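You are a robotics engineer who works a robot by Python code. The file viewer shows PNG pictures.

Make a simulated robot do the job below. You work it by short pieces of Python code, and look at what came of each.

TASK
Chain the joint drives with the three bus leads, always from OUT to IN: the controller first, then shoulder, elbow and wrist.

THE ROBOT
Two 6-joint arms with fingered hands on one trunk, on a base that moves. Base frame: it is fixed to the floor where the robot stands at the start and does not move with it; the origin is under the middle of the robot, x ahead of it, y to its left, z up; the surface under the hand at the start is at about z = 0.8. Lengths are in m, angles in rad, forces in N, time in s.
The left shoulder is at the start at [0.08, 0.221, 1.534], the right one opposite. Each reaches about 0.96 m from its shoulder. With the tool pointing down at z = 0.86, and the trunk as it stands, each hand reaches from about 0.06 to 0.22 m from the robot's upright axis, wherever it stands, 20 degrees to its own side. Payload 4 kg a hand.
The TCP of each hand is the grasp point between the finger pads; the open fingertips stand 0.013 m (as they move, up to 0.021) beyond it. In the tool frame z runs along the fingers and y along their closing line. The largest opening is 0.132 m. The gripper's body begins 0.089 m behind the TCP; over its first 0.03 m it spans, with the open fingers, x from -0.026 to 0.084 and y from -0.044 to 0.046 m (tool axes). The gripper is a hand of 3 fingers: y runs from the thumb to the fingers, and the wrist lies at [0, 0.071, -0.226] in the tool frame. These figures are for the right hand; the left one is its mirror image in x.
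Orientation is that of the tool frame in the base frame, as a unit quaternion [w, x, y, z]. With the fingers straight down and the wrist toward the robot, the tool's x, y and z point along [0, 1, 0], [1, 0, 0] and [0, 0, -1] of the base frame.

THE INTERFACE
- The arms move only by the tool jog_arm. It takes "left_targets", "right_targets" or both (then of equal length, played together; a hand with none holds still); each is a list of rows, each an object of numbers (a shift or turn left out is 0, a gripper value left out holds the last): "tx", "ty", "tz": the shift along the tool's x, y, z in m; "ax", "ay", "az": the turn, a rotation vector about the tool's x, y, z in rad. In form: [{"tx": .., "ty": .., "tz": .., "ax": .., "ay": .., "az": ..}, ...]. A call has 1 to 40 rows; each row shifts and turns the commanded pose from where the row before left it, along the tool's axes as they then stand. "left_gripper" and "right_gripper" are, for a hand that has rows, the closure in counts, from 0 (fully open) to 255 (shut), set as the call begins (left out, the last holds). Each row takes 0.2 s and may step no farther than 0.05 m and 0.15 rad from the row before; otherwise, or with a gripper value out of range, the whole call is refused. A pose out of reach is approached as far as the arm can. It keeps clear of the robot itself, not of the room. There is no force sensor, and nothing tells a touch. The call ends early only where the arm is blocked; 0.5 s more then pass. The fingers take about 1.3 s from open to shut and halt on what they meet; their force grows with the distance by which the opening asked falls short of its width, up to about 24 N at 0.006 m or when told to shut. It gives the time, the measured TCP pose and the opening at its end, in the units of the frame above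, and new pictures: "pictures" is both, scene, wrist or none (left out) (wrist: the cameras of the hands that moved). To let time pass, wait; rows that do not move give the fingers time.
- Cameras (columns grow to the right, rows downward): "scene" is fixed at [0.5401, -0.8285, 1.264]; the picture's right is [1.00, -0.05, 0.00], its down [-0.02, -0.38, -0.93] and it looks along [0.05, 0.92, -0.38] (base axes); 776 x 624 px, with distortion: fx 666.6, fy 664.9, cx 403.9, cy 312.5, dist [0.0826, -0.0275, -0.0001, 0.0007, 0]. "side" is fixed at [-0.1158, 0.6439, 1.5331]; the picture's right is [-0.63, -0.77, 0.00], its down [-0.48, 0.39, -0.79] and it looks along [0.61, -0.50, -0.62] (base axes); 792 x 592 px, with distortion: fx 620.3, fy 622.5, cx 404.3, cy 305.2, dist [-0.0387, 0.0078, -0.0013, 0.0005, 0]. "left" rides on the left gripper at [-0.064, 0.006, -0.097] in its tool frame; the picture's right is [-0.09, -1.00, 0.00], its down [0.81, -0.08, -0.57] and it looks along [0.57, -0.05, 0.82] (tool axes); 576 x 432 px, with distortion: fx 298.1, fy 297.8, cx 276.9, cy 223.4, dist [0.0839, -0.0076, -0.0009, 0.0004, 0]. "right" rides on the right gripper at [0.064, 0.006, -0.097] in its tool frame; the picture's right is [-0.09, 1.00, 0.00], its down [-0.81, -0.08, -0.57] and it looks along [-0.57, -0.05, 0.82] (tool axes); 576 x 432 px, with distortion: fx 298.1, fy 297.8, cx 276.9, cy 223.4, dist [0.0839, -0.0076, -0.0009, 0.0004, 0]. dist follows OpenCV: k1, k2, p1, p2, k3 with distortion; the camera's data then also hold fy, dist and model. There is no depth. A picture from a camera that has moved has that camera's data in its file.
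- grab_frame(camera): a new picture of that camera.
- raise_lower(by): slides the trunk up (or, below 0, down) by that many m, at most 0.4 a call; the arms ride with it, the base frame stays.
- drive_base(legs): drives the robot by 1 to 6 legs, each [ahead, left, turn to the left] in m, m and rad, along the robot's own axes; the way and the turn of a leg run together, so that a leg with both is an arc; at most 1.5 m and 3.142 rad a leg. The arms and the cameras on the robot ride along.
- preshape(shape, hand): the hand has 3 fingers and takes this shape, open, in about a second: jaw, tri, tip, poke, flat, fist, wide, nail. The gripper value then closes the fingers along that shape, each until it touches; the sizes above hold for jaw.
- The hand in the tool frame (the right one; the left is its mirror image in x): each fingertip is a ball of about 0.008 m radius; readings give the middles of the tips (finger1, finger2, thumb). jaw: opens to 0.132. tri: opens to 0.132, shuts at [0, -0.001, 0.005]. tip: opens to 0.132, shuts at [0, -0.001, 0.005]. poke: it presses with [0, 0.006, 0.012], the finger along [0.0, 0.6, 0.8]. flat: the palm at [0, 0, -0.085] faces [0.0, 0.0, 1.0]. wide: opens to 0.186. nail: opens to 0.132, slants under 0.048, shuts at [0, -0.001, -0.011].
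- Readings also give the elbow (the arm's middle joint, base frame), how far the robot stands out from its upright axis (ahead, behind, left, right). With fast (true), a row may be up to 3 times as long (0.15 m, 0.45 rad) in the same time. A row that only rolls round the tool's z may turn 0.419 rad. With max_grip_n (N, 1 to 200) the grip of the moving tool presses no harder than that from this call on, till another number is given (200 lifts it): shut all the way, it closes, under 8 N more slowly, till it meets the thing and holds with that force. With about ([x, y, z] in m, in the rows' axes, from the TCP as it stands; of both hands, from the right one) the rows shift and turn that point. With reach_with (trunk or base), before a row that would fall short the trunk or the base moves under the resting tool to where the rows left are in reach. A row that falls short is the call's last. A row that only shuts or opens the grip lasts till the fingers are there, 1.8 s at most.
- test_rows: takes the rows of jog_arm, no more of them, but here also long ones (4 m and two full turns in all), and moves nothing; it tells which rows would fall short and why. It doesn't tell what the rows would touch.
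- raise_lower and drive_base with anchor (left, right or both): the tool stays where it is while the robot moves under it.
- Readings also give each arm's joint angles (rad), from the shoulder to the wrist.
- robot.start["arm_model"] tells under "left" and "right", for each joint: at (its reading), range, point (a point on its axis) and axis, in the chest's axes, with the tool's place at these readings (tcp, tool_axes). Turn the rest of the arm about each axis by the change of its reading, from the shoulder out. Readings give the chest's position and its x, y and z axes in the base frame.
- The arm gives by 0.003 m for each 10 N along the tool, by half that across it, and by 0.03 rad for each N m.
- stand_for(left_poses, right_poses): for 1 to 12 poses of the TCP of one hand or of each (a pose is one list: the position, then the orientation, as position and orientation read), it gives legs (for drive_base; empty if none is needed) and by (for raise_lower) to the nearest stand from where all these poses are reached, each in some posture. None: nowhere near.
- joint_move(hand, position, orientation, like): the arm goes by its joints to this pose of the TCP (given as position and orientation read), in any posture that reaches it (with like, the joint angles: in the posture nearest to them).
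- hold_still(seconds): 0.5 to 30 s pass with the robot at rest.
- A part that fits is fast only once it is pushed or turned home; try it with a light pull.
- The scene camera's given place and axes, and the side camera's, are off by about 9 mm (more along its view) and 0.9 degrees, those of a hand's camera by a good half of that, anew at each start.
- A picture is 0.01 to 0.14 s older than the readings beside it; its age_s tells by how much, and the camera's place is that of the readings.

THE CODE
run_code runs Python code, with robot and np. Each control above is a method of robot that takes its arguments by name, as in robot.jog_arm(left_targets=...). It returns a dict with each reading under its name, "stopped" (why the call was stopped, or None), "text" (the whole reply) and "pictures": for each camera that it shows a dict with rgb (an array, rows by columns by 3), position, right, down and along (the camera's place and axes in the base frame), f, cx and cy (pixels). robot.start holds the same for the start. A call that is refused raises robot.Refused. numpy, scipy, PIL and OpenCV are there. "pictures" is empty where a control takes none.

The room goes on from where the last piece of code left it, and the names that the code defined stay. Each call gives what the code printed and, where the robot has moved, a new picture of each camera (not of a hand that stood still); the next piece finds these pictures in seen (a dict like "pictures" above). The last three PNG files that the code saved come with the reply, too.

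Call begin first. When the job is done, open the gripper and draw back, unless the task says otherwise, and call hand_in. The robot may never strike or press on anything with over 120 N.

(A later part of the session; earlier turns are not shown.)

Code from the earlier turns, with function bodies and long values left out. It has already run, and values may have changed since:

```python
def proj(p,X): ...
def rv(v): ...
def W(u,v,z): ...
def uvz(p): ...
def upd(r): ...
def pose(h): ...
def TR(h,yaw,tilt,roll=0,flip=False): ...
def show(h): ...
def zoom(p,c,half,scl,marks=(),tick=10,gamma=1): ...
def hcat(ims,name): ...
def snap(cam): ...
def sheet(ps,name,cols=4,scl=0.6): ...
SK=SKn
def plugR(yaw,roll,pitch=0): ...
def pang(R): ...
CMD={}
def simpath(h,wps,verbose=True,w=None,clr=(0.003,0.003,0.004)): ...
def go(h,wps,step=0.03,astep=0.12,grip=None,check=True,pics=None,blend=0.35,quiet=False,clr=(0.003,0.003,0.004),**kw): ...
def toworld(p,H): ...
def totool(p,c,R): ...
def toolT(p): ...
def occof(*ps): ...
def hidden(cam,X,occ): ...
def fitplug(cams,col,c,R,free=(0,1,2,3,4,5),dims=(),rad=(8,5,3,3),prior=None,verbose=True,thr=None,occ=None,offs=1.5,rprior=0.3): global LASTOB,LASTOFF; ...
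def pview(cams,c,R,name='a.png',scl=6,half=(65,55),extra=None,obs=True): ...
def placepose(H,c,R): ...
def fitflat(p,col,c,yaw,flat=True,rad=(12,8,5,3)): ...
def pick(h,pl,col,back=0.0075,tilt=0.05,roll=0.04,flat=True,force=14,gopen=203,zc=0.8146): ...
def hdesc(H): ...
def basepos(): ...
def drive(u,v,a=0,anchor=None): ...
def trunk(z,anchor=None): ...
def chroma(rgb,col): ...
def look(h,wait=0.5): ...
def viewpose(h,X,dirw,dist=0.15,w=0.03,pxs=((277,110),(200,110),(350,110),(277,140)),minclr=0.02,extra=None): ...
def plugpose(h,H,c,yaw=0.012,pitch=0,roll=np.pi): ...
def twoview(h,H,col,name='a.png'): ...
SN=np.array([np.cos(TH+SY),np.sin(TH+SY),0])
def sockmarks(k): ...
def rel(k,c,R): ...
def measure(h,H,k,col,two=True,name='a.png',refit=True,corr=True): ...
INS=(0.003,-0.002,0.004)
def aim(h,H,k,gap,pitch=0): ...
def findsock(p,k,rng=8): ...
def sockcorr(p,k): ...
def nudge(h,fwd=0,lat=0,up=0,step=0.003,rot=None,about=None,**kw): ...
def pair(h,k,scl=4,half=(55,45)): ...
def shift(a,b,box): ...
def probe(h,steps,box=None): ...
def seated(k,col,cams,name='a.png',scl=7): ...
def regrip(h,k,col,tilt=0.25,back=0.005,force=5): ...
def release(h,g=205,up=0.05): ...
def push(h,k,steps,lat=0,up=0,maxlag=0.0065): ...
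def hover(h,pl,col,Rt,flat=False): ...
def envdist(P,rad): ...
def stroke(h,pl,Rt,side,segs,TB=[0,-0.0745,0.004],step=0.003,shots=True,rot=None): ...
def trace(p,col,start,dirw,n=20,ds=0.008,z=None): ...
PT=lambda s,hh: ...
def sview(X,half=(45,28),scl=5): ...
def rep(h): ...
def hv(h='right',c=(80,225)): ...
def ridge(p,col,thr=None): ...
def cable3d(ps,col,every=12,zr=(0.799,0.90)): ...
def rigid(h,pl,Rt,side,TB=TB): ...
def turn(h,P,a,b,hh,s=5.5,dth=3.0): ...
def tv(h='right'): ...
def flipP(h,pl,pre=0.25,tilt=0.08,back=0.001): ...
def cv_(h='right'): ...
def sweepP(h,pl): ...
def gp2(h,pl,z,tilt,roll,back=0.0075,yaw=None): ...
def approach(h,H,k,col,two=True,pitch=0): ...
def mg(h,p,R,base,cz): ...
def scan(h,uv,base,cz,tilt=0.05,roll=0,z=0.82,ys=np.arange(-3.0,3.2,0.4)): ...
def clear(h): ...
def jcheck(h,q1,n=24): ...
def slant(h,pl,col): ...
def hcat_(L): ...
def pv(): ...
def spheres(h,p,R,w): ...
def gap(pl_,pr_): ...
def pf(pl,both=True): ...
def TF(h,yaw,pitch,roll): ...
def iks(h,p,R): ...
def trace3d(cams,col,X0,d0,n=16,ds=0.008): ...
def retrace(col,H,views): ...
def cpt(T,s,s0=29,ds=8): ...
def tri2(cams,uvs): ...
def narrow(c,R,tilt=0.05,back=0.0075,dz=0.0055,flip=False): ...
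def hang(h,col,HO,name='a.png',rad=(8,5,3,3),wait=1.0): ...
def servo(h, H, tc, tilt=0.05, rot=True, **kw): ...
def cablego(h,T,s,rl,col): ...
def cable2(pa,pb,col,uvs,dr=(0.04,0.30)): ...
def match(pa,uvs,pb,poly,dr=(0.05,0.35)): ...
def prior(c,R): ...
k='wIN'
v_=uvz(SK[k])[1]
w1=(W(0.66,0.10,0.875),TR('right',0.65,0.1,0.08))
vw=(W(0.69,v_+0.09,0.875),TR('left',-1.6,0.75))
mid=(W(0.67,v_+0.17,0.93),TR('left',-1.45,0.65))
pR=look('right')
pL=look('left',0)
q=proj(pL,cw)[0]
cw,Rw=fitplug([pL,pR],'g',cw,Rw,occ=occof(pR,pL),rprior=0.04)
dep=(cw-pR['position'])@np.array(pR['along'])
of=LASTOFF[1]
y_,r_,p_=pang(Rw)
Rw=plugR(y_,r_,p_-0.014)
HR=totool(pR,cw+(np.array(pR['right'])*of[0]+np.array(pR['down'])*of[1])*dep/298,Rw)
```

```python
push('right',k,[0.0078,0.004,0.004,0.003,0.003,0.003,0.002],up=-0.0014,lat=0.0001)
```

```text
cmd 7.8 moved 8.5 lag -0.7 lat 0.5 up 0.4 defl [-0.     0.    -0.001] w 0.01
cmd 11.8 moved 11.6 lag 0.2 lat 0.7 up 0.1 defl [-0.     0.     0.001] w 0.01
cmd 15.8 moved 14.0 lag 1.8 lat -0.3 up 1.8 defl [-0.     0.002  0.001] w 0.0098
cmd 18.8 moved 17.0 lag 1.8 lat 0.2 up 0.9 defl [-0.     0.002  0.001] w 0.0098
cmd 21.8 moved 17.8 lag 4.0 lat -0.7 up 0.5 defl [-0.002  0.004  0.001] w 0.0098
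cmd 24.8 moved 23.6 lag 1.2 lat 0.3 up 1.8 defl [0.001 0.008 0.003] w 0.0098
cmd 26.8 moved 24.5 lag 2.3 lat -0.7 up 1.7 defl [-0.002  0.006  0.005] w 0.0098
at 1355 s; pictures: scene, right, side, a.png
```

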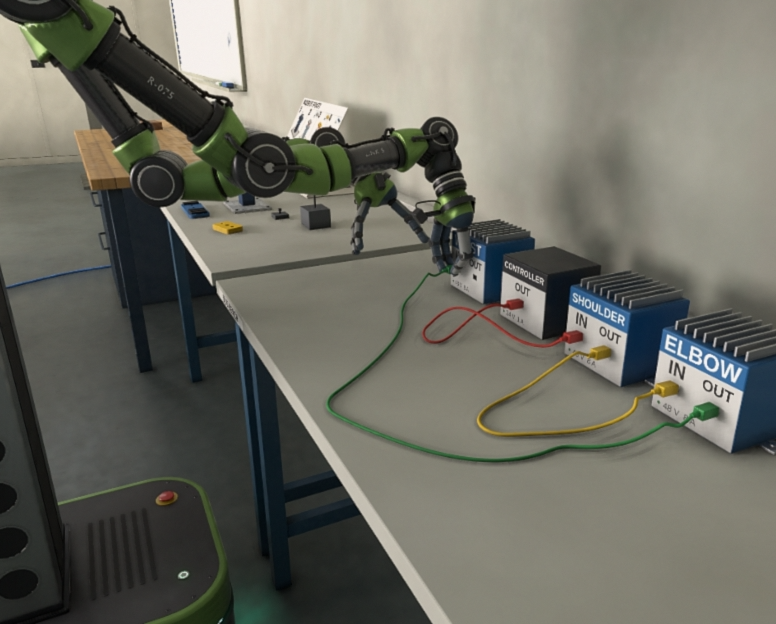

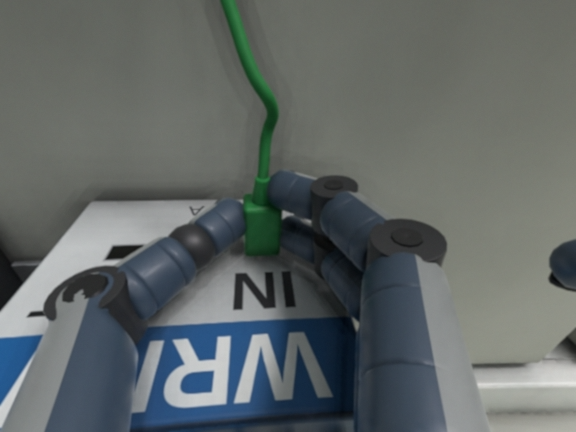

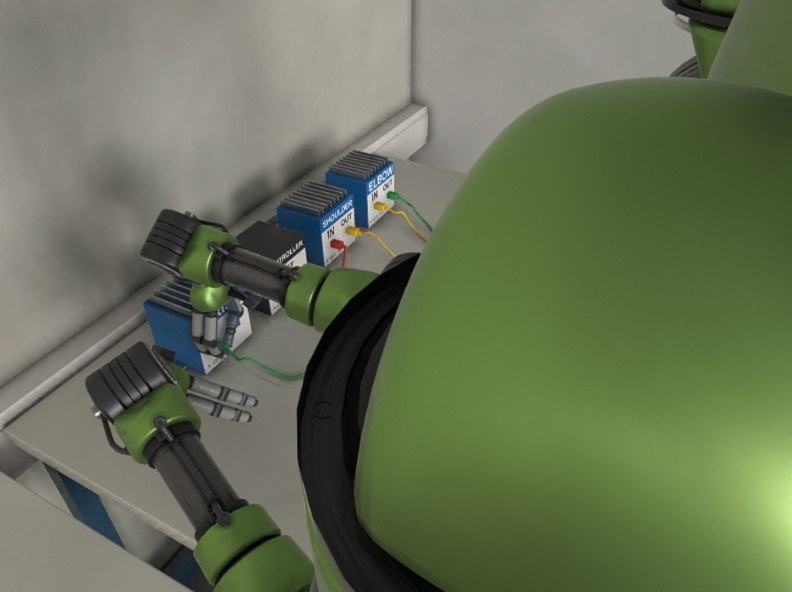

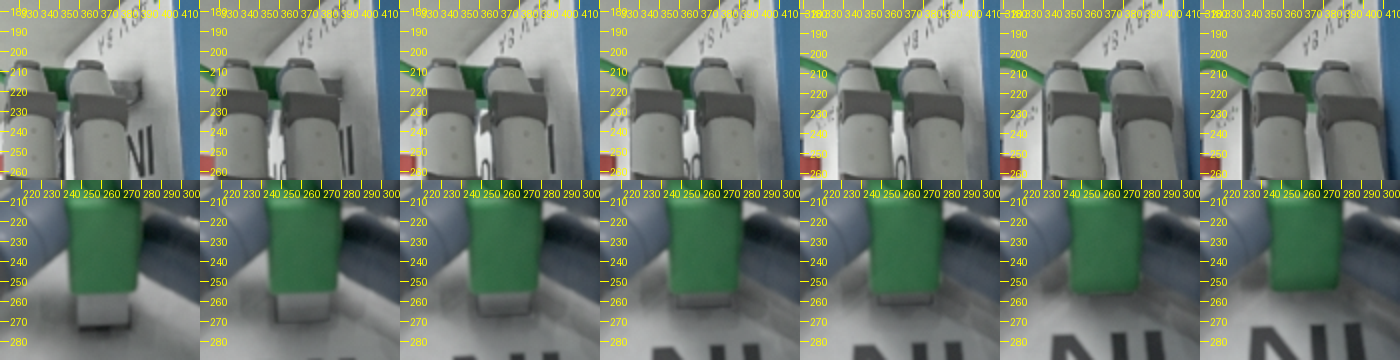

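```python
probe('right',[0.003,0.002,-0.005,-0.003,-0.002,-0.0012,0.005,0.003,-0.003],box=(215,270,300,305))
```

```text
step 3.0  u 0.7773 lag 4.8 pitchdefl 0.010 panel px [ 0.5 -1. ] plug px [ 0.   -0.75] w 0.0098
step 2.0  u 0.7771 lag 7.0 pitchdefl 0.012 panel px [ 0.75 -1.  ] plug px [ 0.25 -1.  ] w 0.0098
step -5.0  u 0.7767 lag 2.4 pitchdefl 0.004 panel px [ 1.   -0.25] plug px [ 0.25 -0.25] w 0.0098
step -3.0  u 0.7755 lag 0.6 pitchdefl 0.001 panel px [1.   0.25] plug px [0.   0.75] w 0.0098
step -2.0  u 0.7754 lag -1.2 pitchdefl 0.001 panel px [0.75 0.25] plug px [-0.25  1.25] w 0.0098
step -1.2  u 0.7750 lag -2.1 pitchdefl -0.000 panel px [0.75 0.75] plug px [-0.25  1.75] w 0.0098
step 5.0  u 0.7756 lag 2.3 pitchdefl 0.006 panel px [0.75 0.  ] plug px [0.   0.75] w 0.0098
step 3.0  u 0.7761 lag 4.8 pitchdefl 0.010 panel px [ 1.   -0.25] plug px [ 0.   -0.25] w 0.0098
step -3.0  u 0.7760 lag 1.9 pitchdefl 0.008 panel px [ 1.  -0.5] plug px [0. 0.] w 0.0098
at 1362 s; pictures: scene, side, a.png
```

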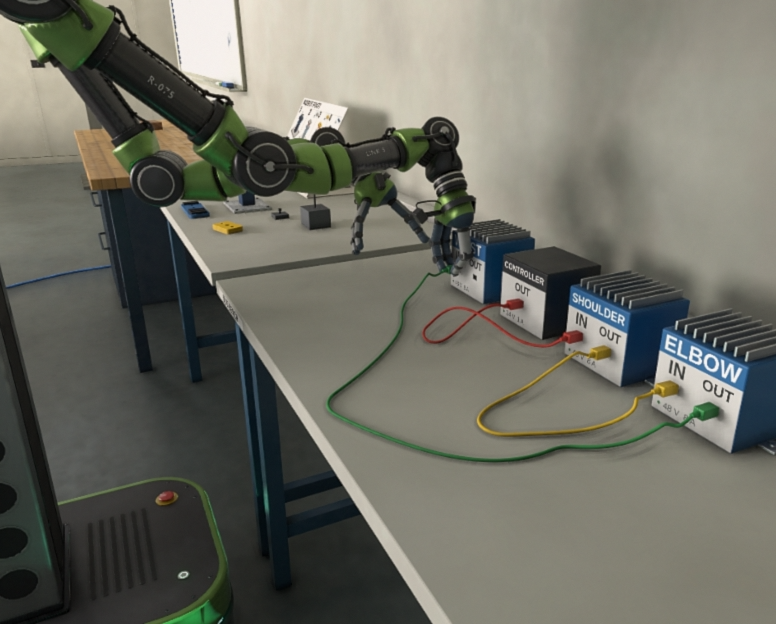

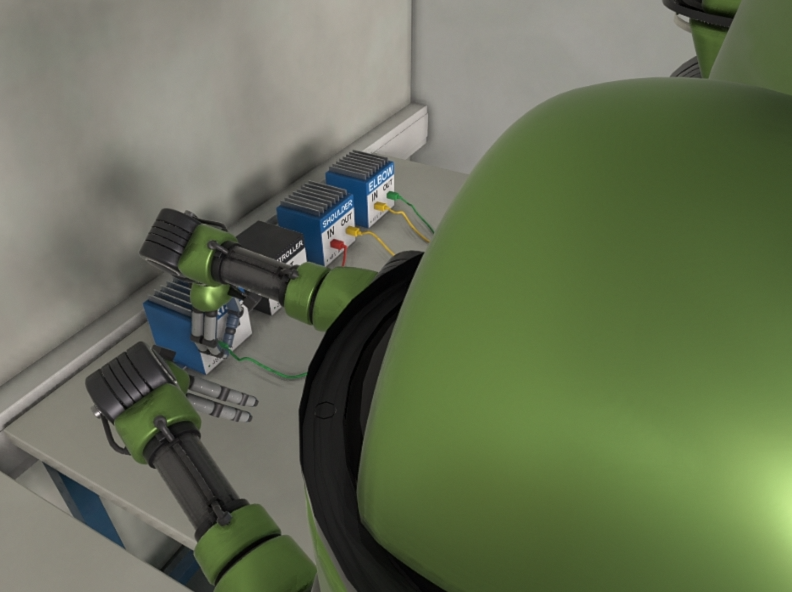

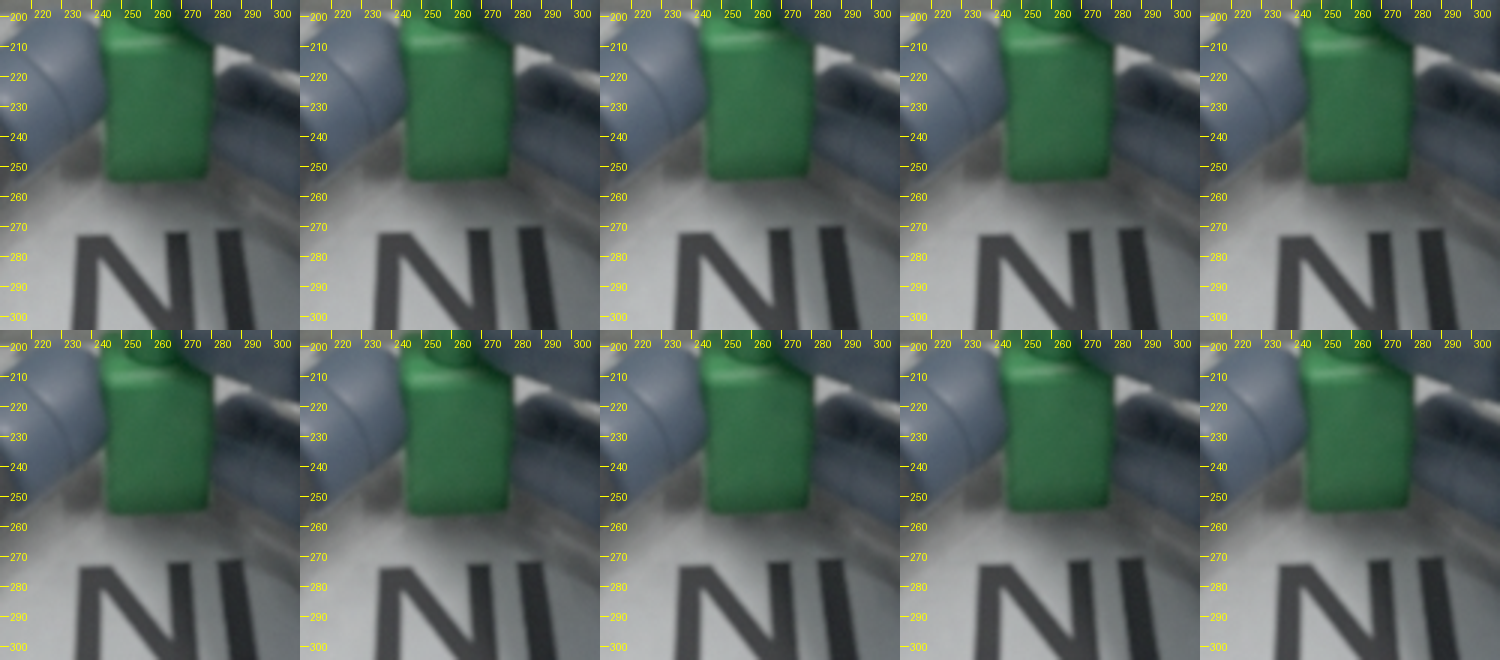

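```python
release('right',g=214)
pR=look('right');pL=look('left',0);seated(k,'g',[pL,pR],'b.png')
go('right',(W(0.66,0.08,0.97),TR('right',0.3,0.25,0.05)),step=0.02)
```

```text
grip 214 w 0.022 [[0.0116, 0.0192, 0.0058], [-0.0119, 0.0192, 0.0051], [0.0003, -0.0216, 0.0041]]
right at [0.7572 0.1095 0.9005] err mm [ 0.8  1.6 -0.8] rad [ 0.004 -0.    -0.003] w 0.0222
wIN tip rel mm [14.5 -0.6 -3.6] ang [ 0.007  0.019 -0.   ]
right at [0.66   0.0802 0.9699] err mm [ 0.   0.2 -0.1] rad [-0.001 -0.002 -0.001] w 0.0222
at 1368 s; pictures: scene, right, side, b.png
```

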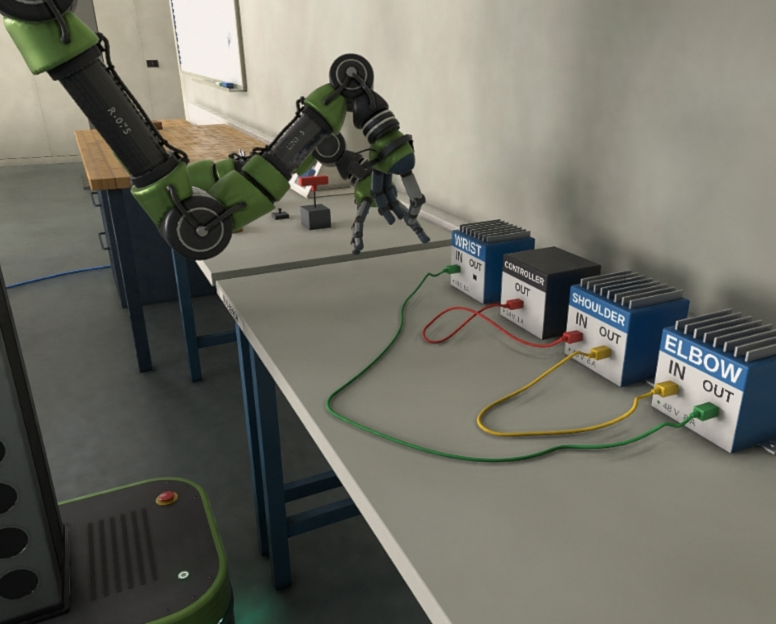

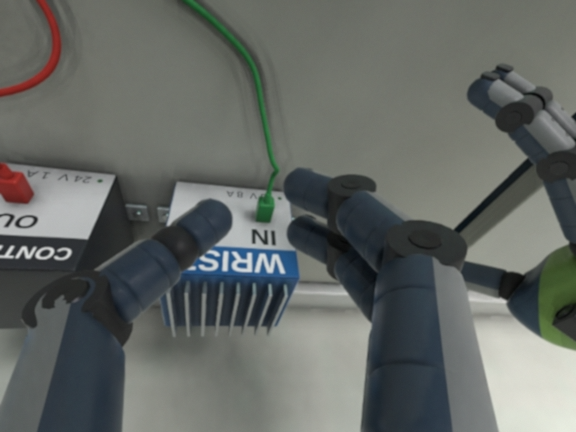

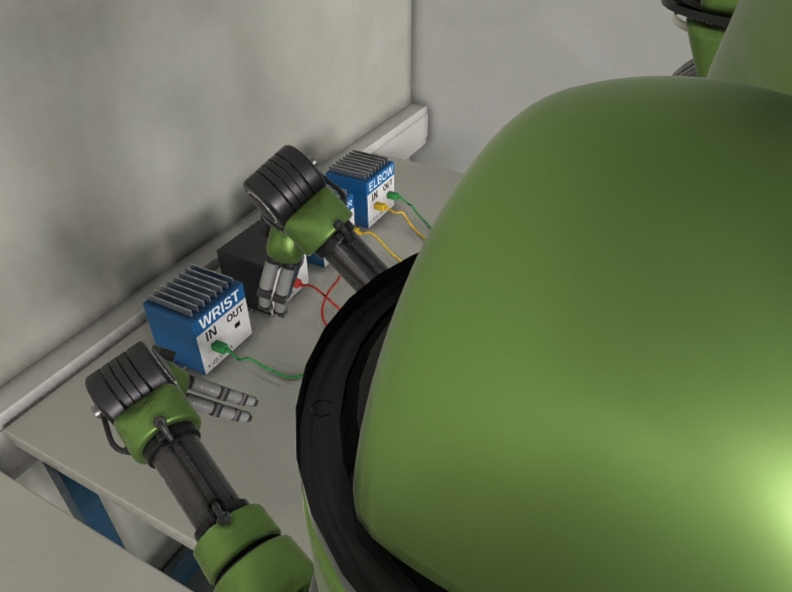

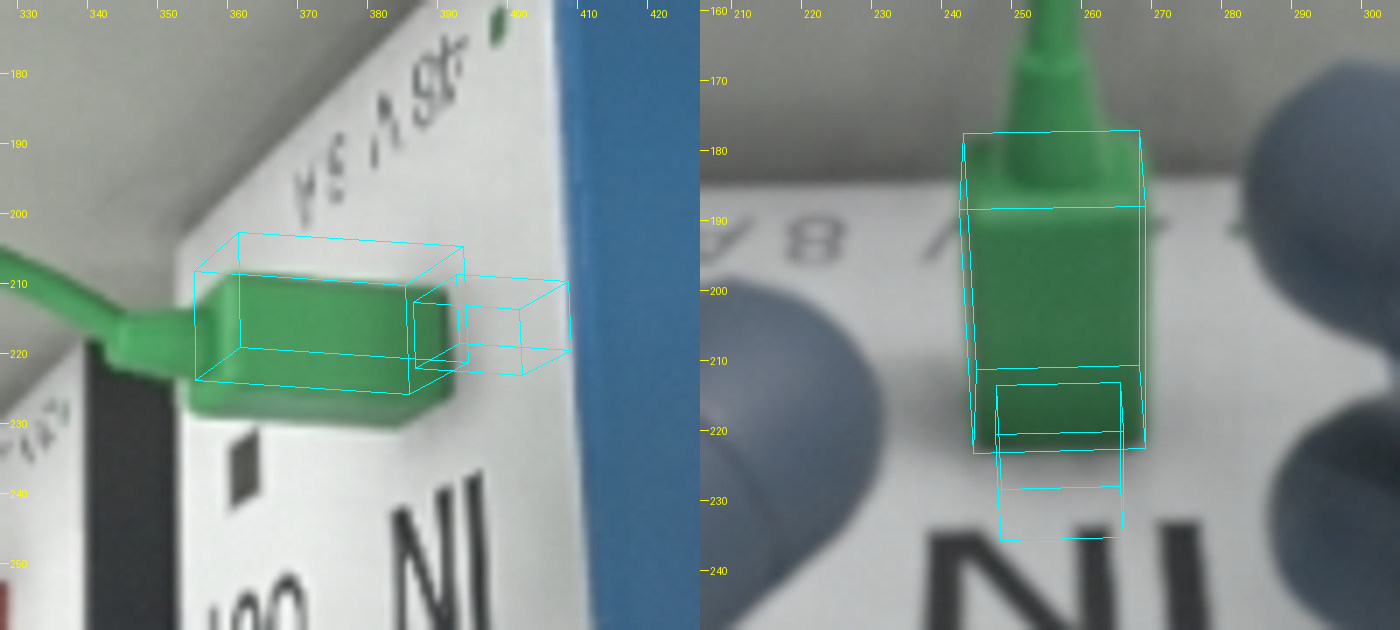

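```python
go('left',[(W(0.67,0.26,0.93),TR('left',-1.5,0.65)),(W(0.66,0.30,0.99),TR('left',-1.4,0.6))],step=0.02)
go('right',(W(0.62,-0.02,1.02),TR('right',0.5,0.35,0.05)),step=0.02,grip=0)
shots={}
def viewp(k):
    v_=uvz(SK[k])[1];go('left',(W(0.69,v_+0.13,0.935),TR('left',-1.5,0.55)),step=0.02,quiet=True);p=look('left')
    shots[k]=zoom(p,proj(p,SK[k]-SN*0.015)[0],(55,42),4,gamma=0.85,tick=1000)
drive(0.06,0.10,0)
viewp('cOUT');viewp('wIN')
p_,R_=CMD['left'];go('left',(W(0.66,0.09,0.99),TR('left',-1.4,0.6)),step=0.025,quiet=True)
drive(0.06,-0.12,0);clear('right')
viewp('sIN');viewp('sOUT')
p_,R_=CMD['left'];go('left',(W(0.66,-0.13,0.99),TR('left',-1.4,0.6)),step=0.025,quiet=True)
drive(0.06,-0.27,0);clear('right')
viewp('eIN');viewp('eOUT')
sheet([shots[k] for k in ('cOUT','sIN','sOUT','eIN','eOUT','wIN')],'a.png',3,1)
```

```text
left at [0.661  0.3003 0.9889] err mm [ 1.   0.3 -1.1] rad [ 0.002  0.    -0.001] w 0.1313
right at [ 0.6223 -0.0198  1.0203] err mm [2.3 0.2 0.3] rad [ 0.003  0.001 -0.001] w 0.1317
base [ 0.0621  0.1036 -0.002 ] chest z 1.3351
base [ 0.0622 -0.1237  0.007 ] chest z 1.3348
right v range -0.528 -0.306 table 0.147 box 0.160
base [ 0.061 -0.273  0.   ] chest z 1.335
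right v range -0.677 -0.454 table 0.148 box 0.217
at 1394 s; pictures: scene, right, left, side, a.png
```

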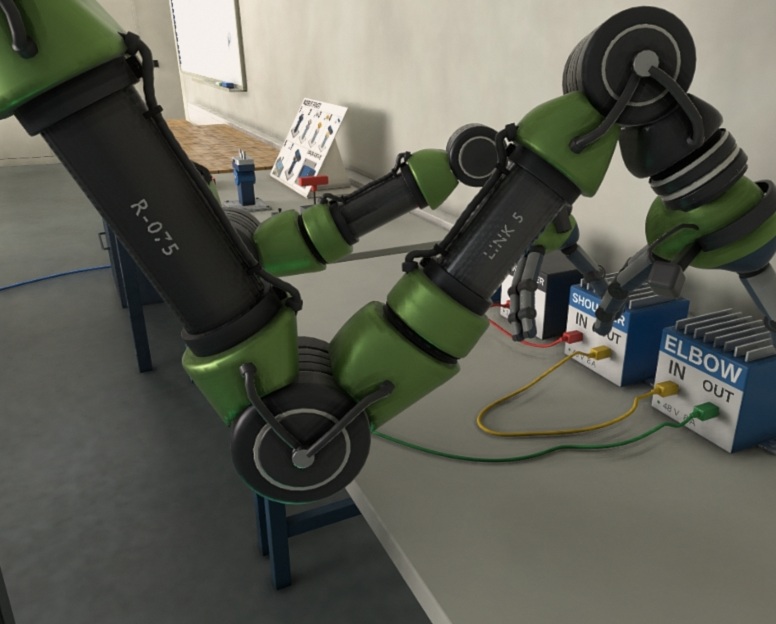

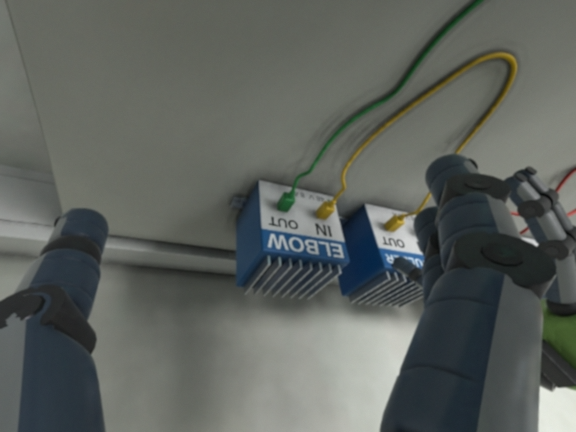

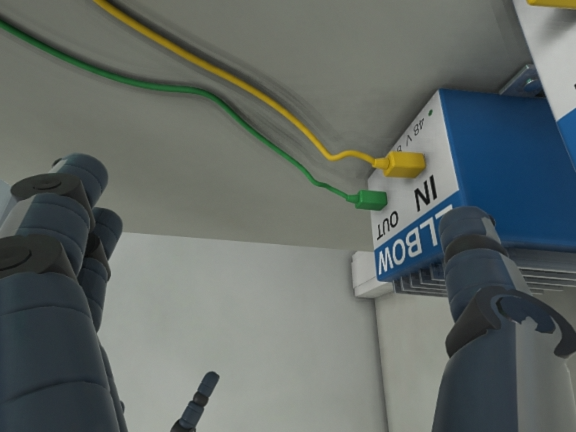

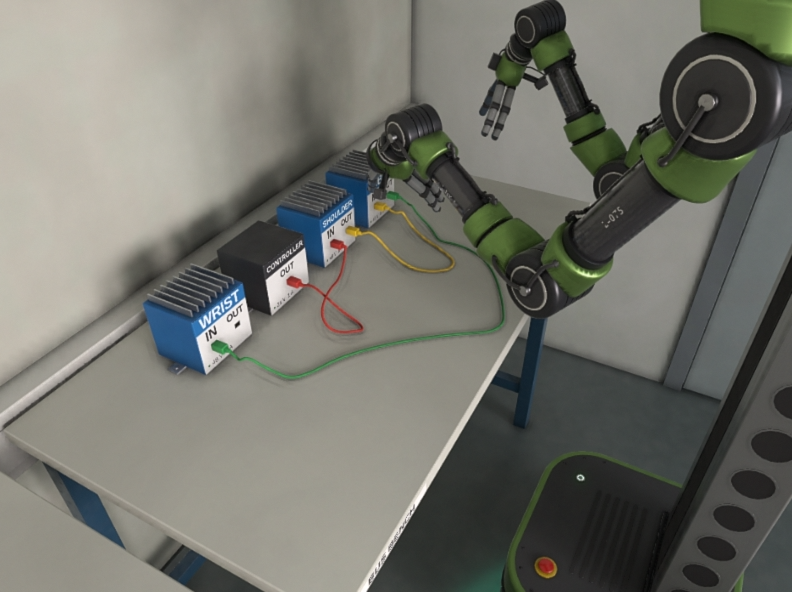

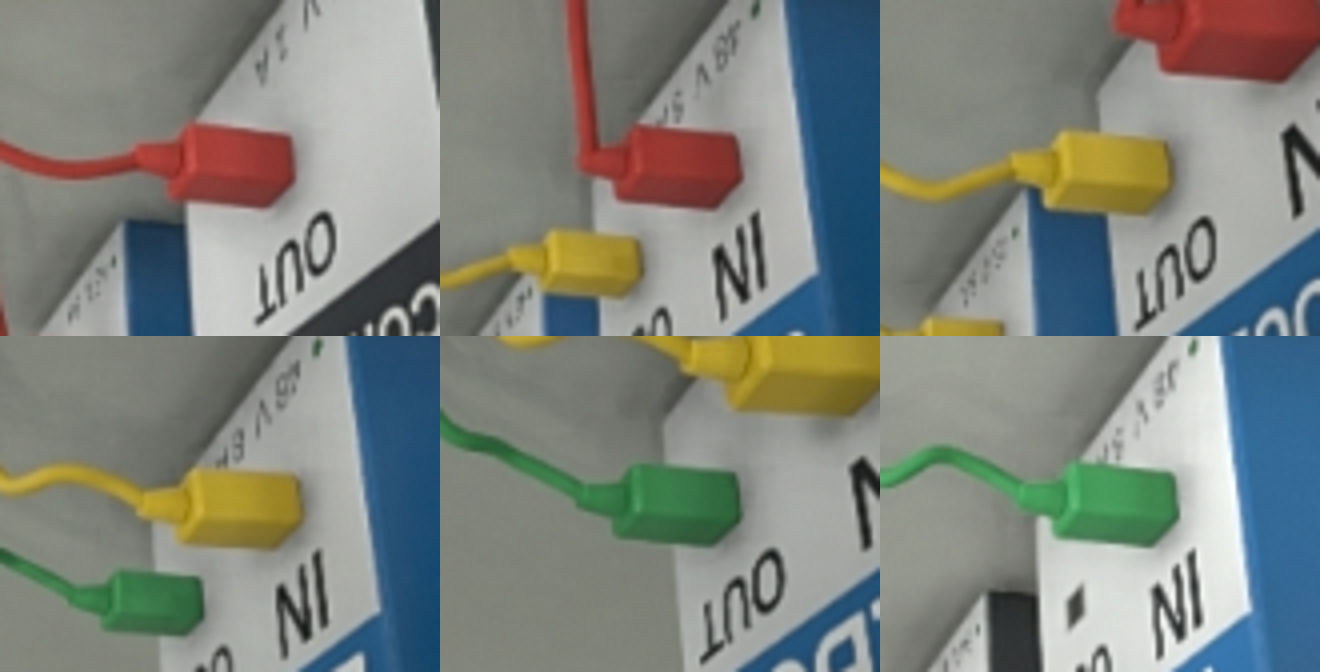

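```python
go('left',[(W(0.66,-0.25,0.99),TR('left',-1.3,0.55)),(W(0.60,-0.02,1.02),TR('left',-0.6,0.4,-0.05))],step=0.025,astep=0.08,grip=0)
trunk(1.50);drive(-0.03,-0.08,0)
upd(robot.hold_still(seconds=5));show('left');show('right')
p=snap('scene');zoom(p,(545,340),(230,130),3,tick=1000).save('a.png')
```

```text
left at [ 0.6002 -0.0187  1.0192] err mm [ 0.2  1.3 -0.8] rad [-0.005  0.001  0.001] w 0.1313
chest z 1.4998
base [-0.0319 -0.0806  0.006 ] chest z 1.5013
left uvz [0.5066 0.1718 1.1846] z-axis [ 0.2944 -0.2606 -0.9195] x [ 0.7756 -0.497   0.3892] q [ 0.084  0.229  2.286 -0.288 -1.808 -2.272] w 0.1313
right uvz [ 0.527  -0.4096  1.1866] z-axis [ 0.2733  0.2109 -0.9385] x [-0.8323 -0.4373 -0.3406] q [ 0.253  0.311  2.175 -0.272 -1.801 -2.342] w 0.1317
at 1408 s; pictures: scene, right, left, side, a.png
```

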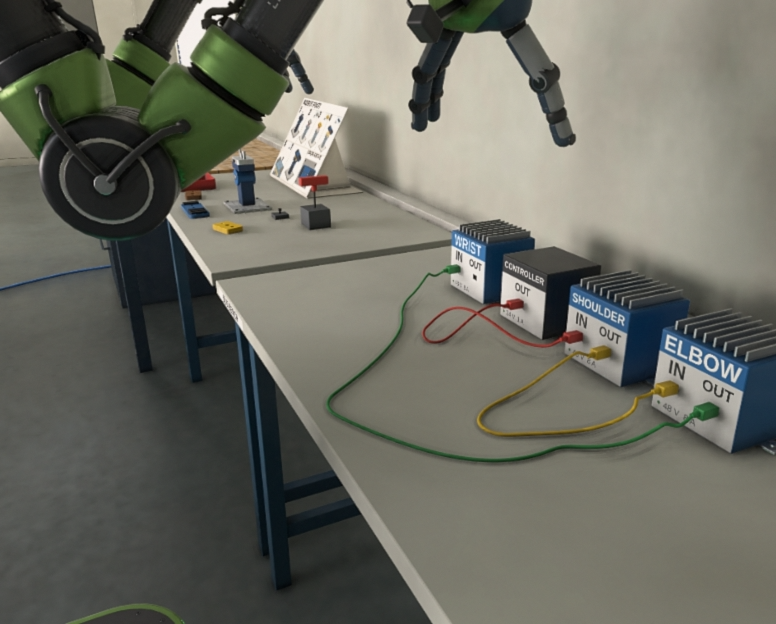

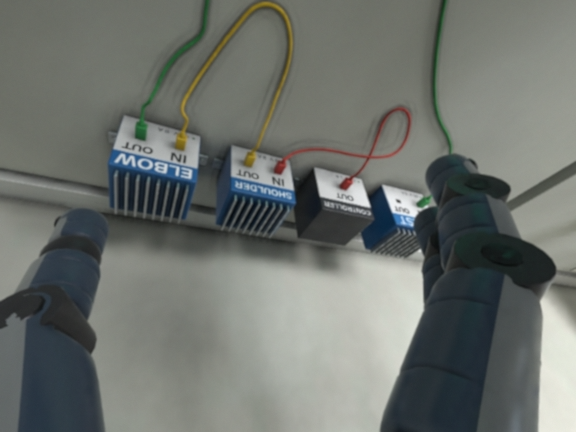

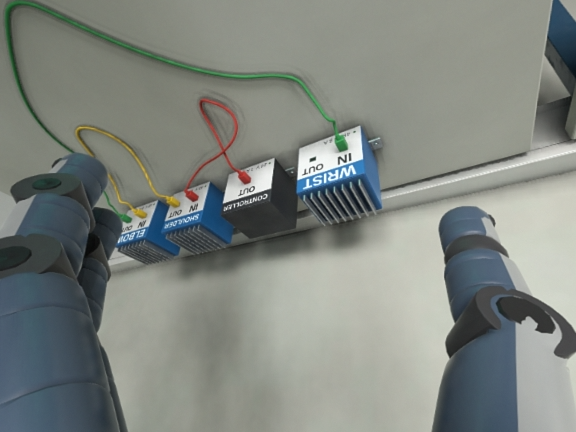

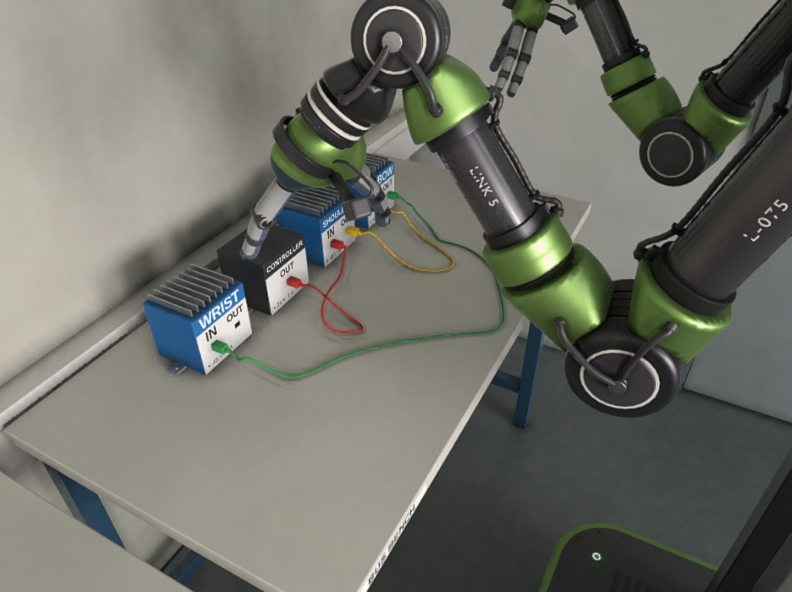

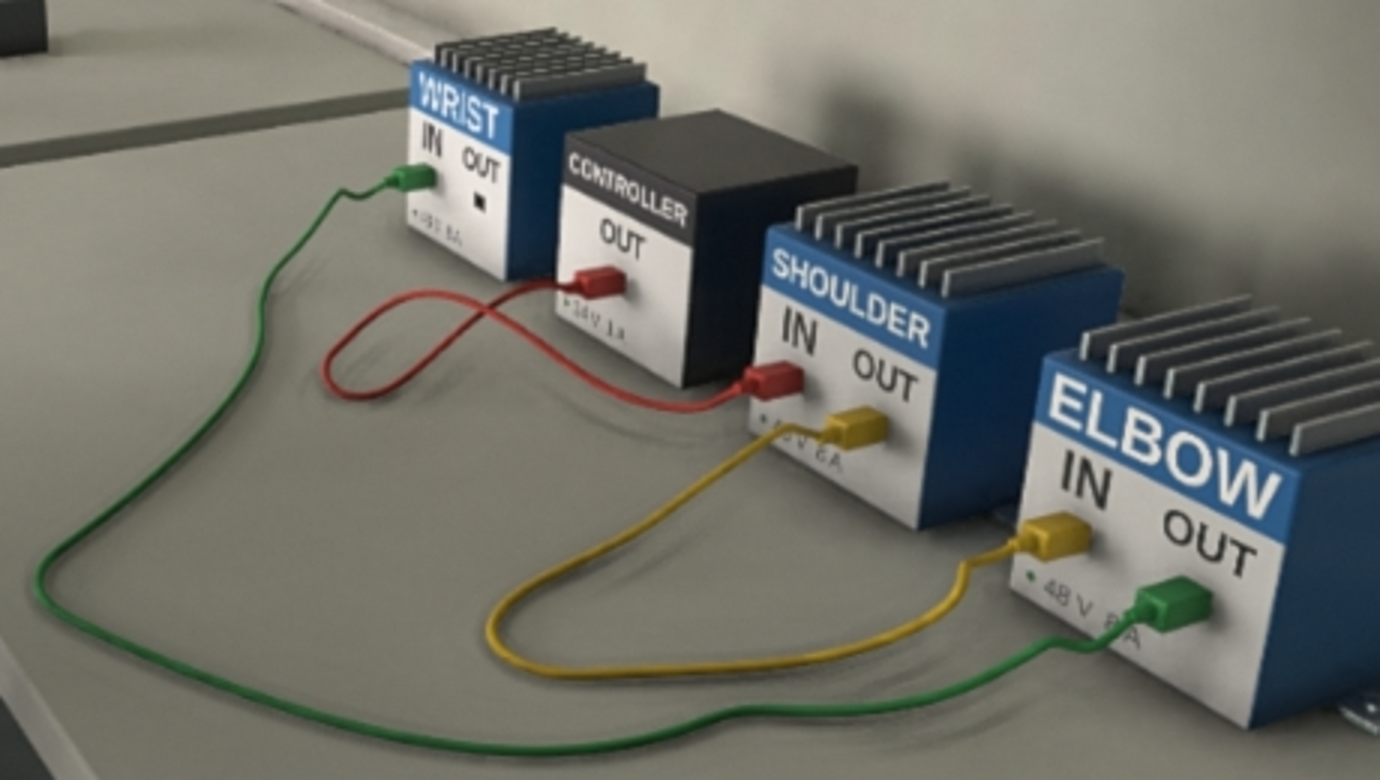

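Request:
hand_in()

```text
Handed in.
```

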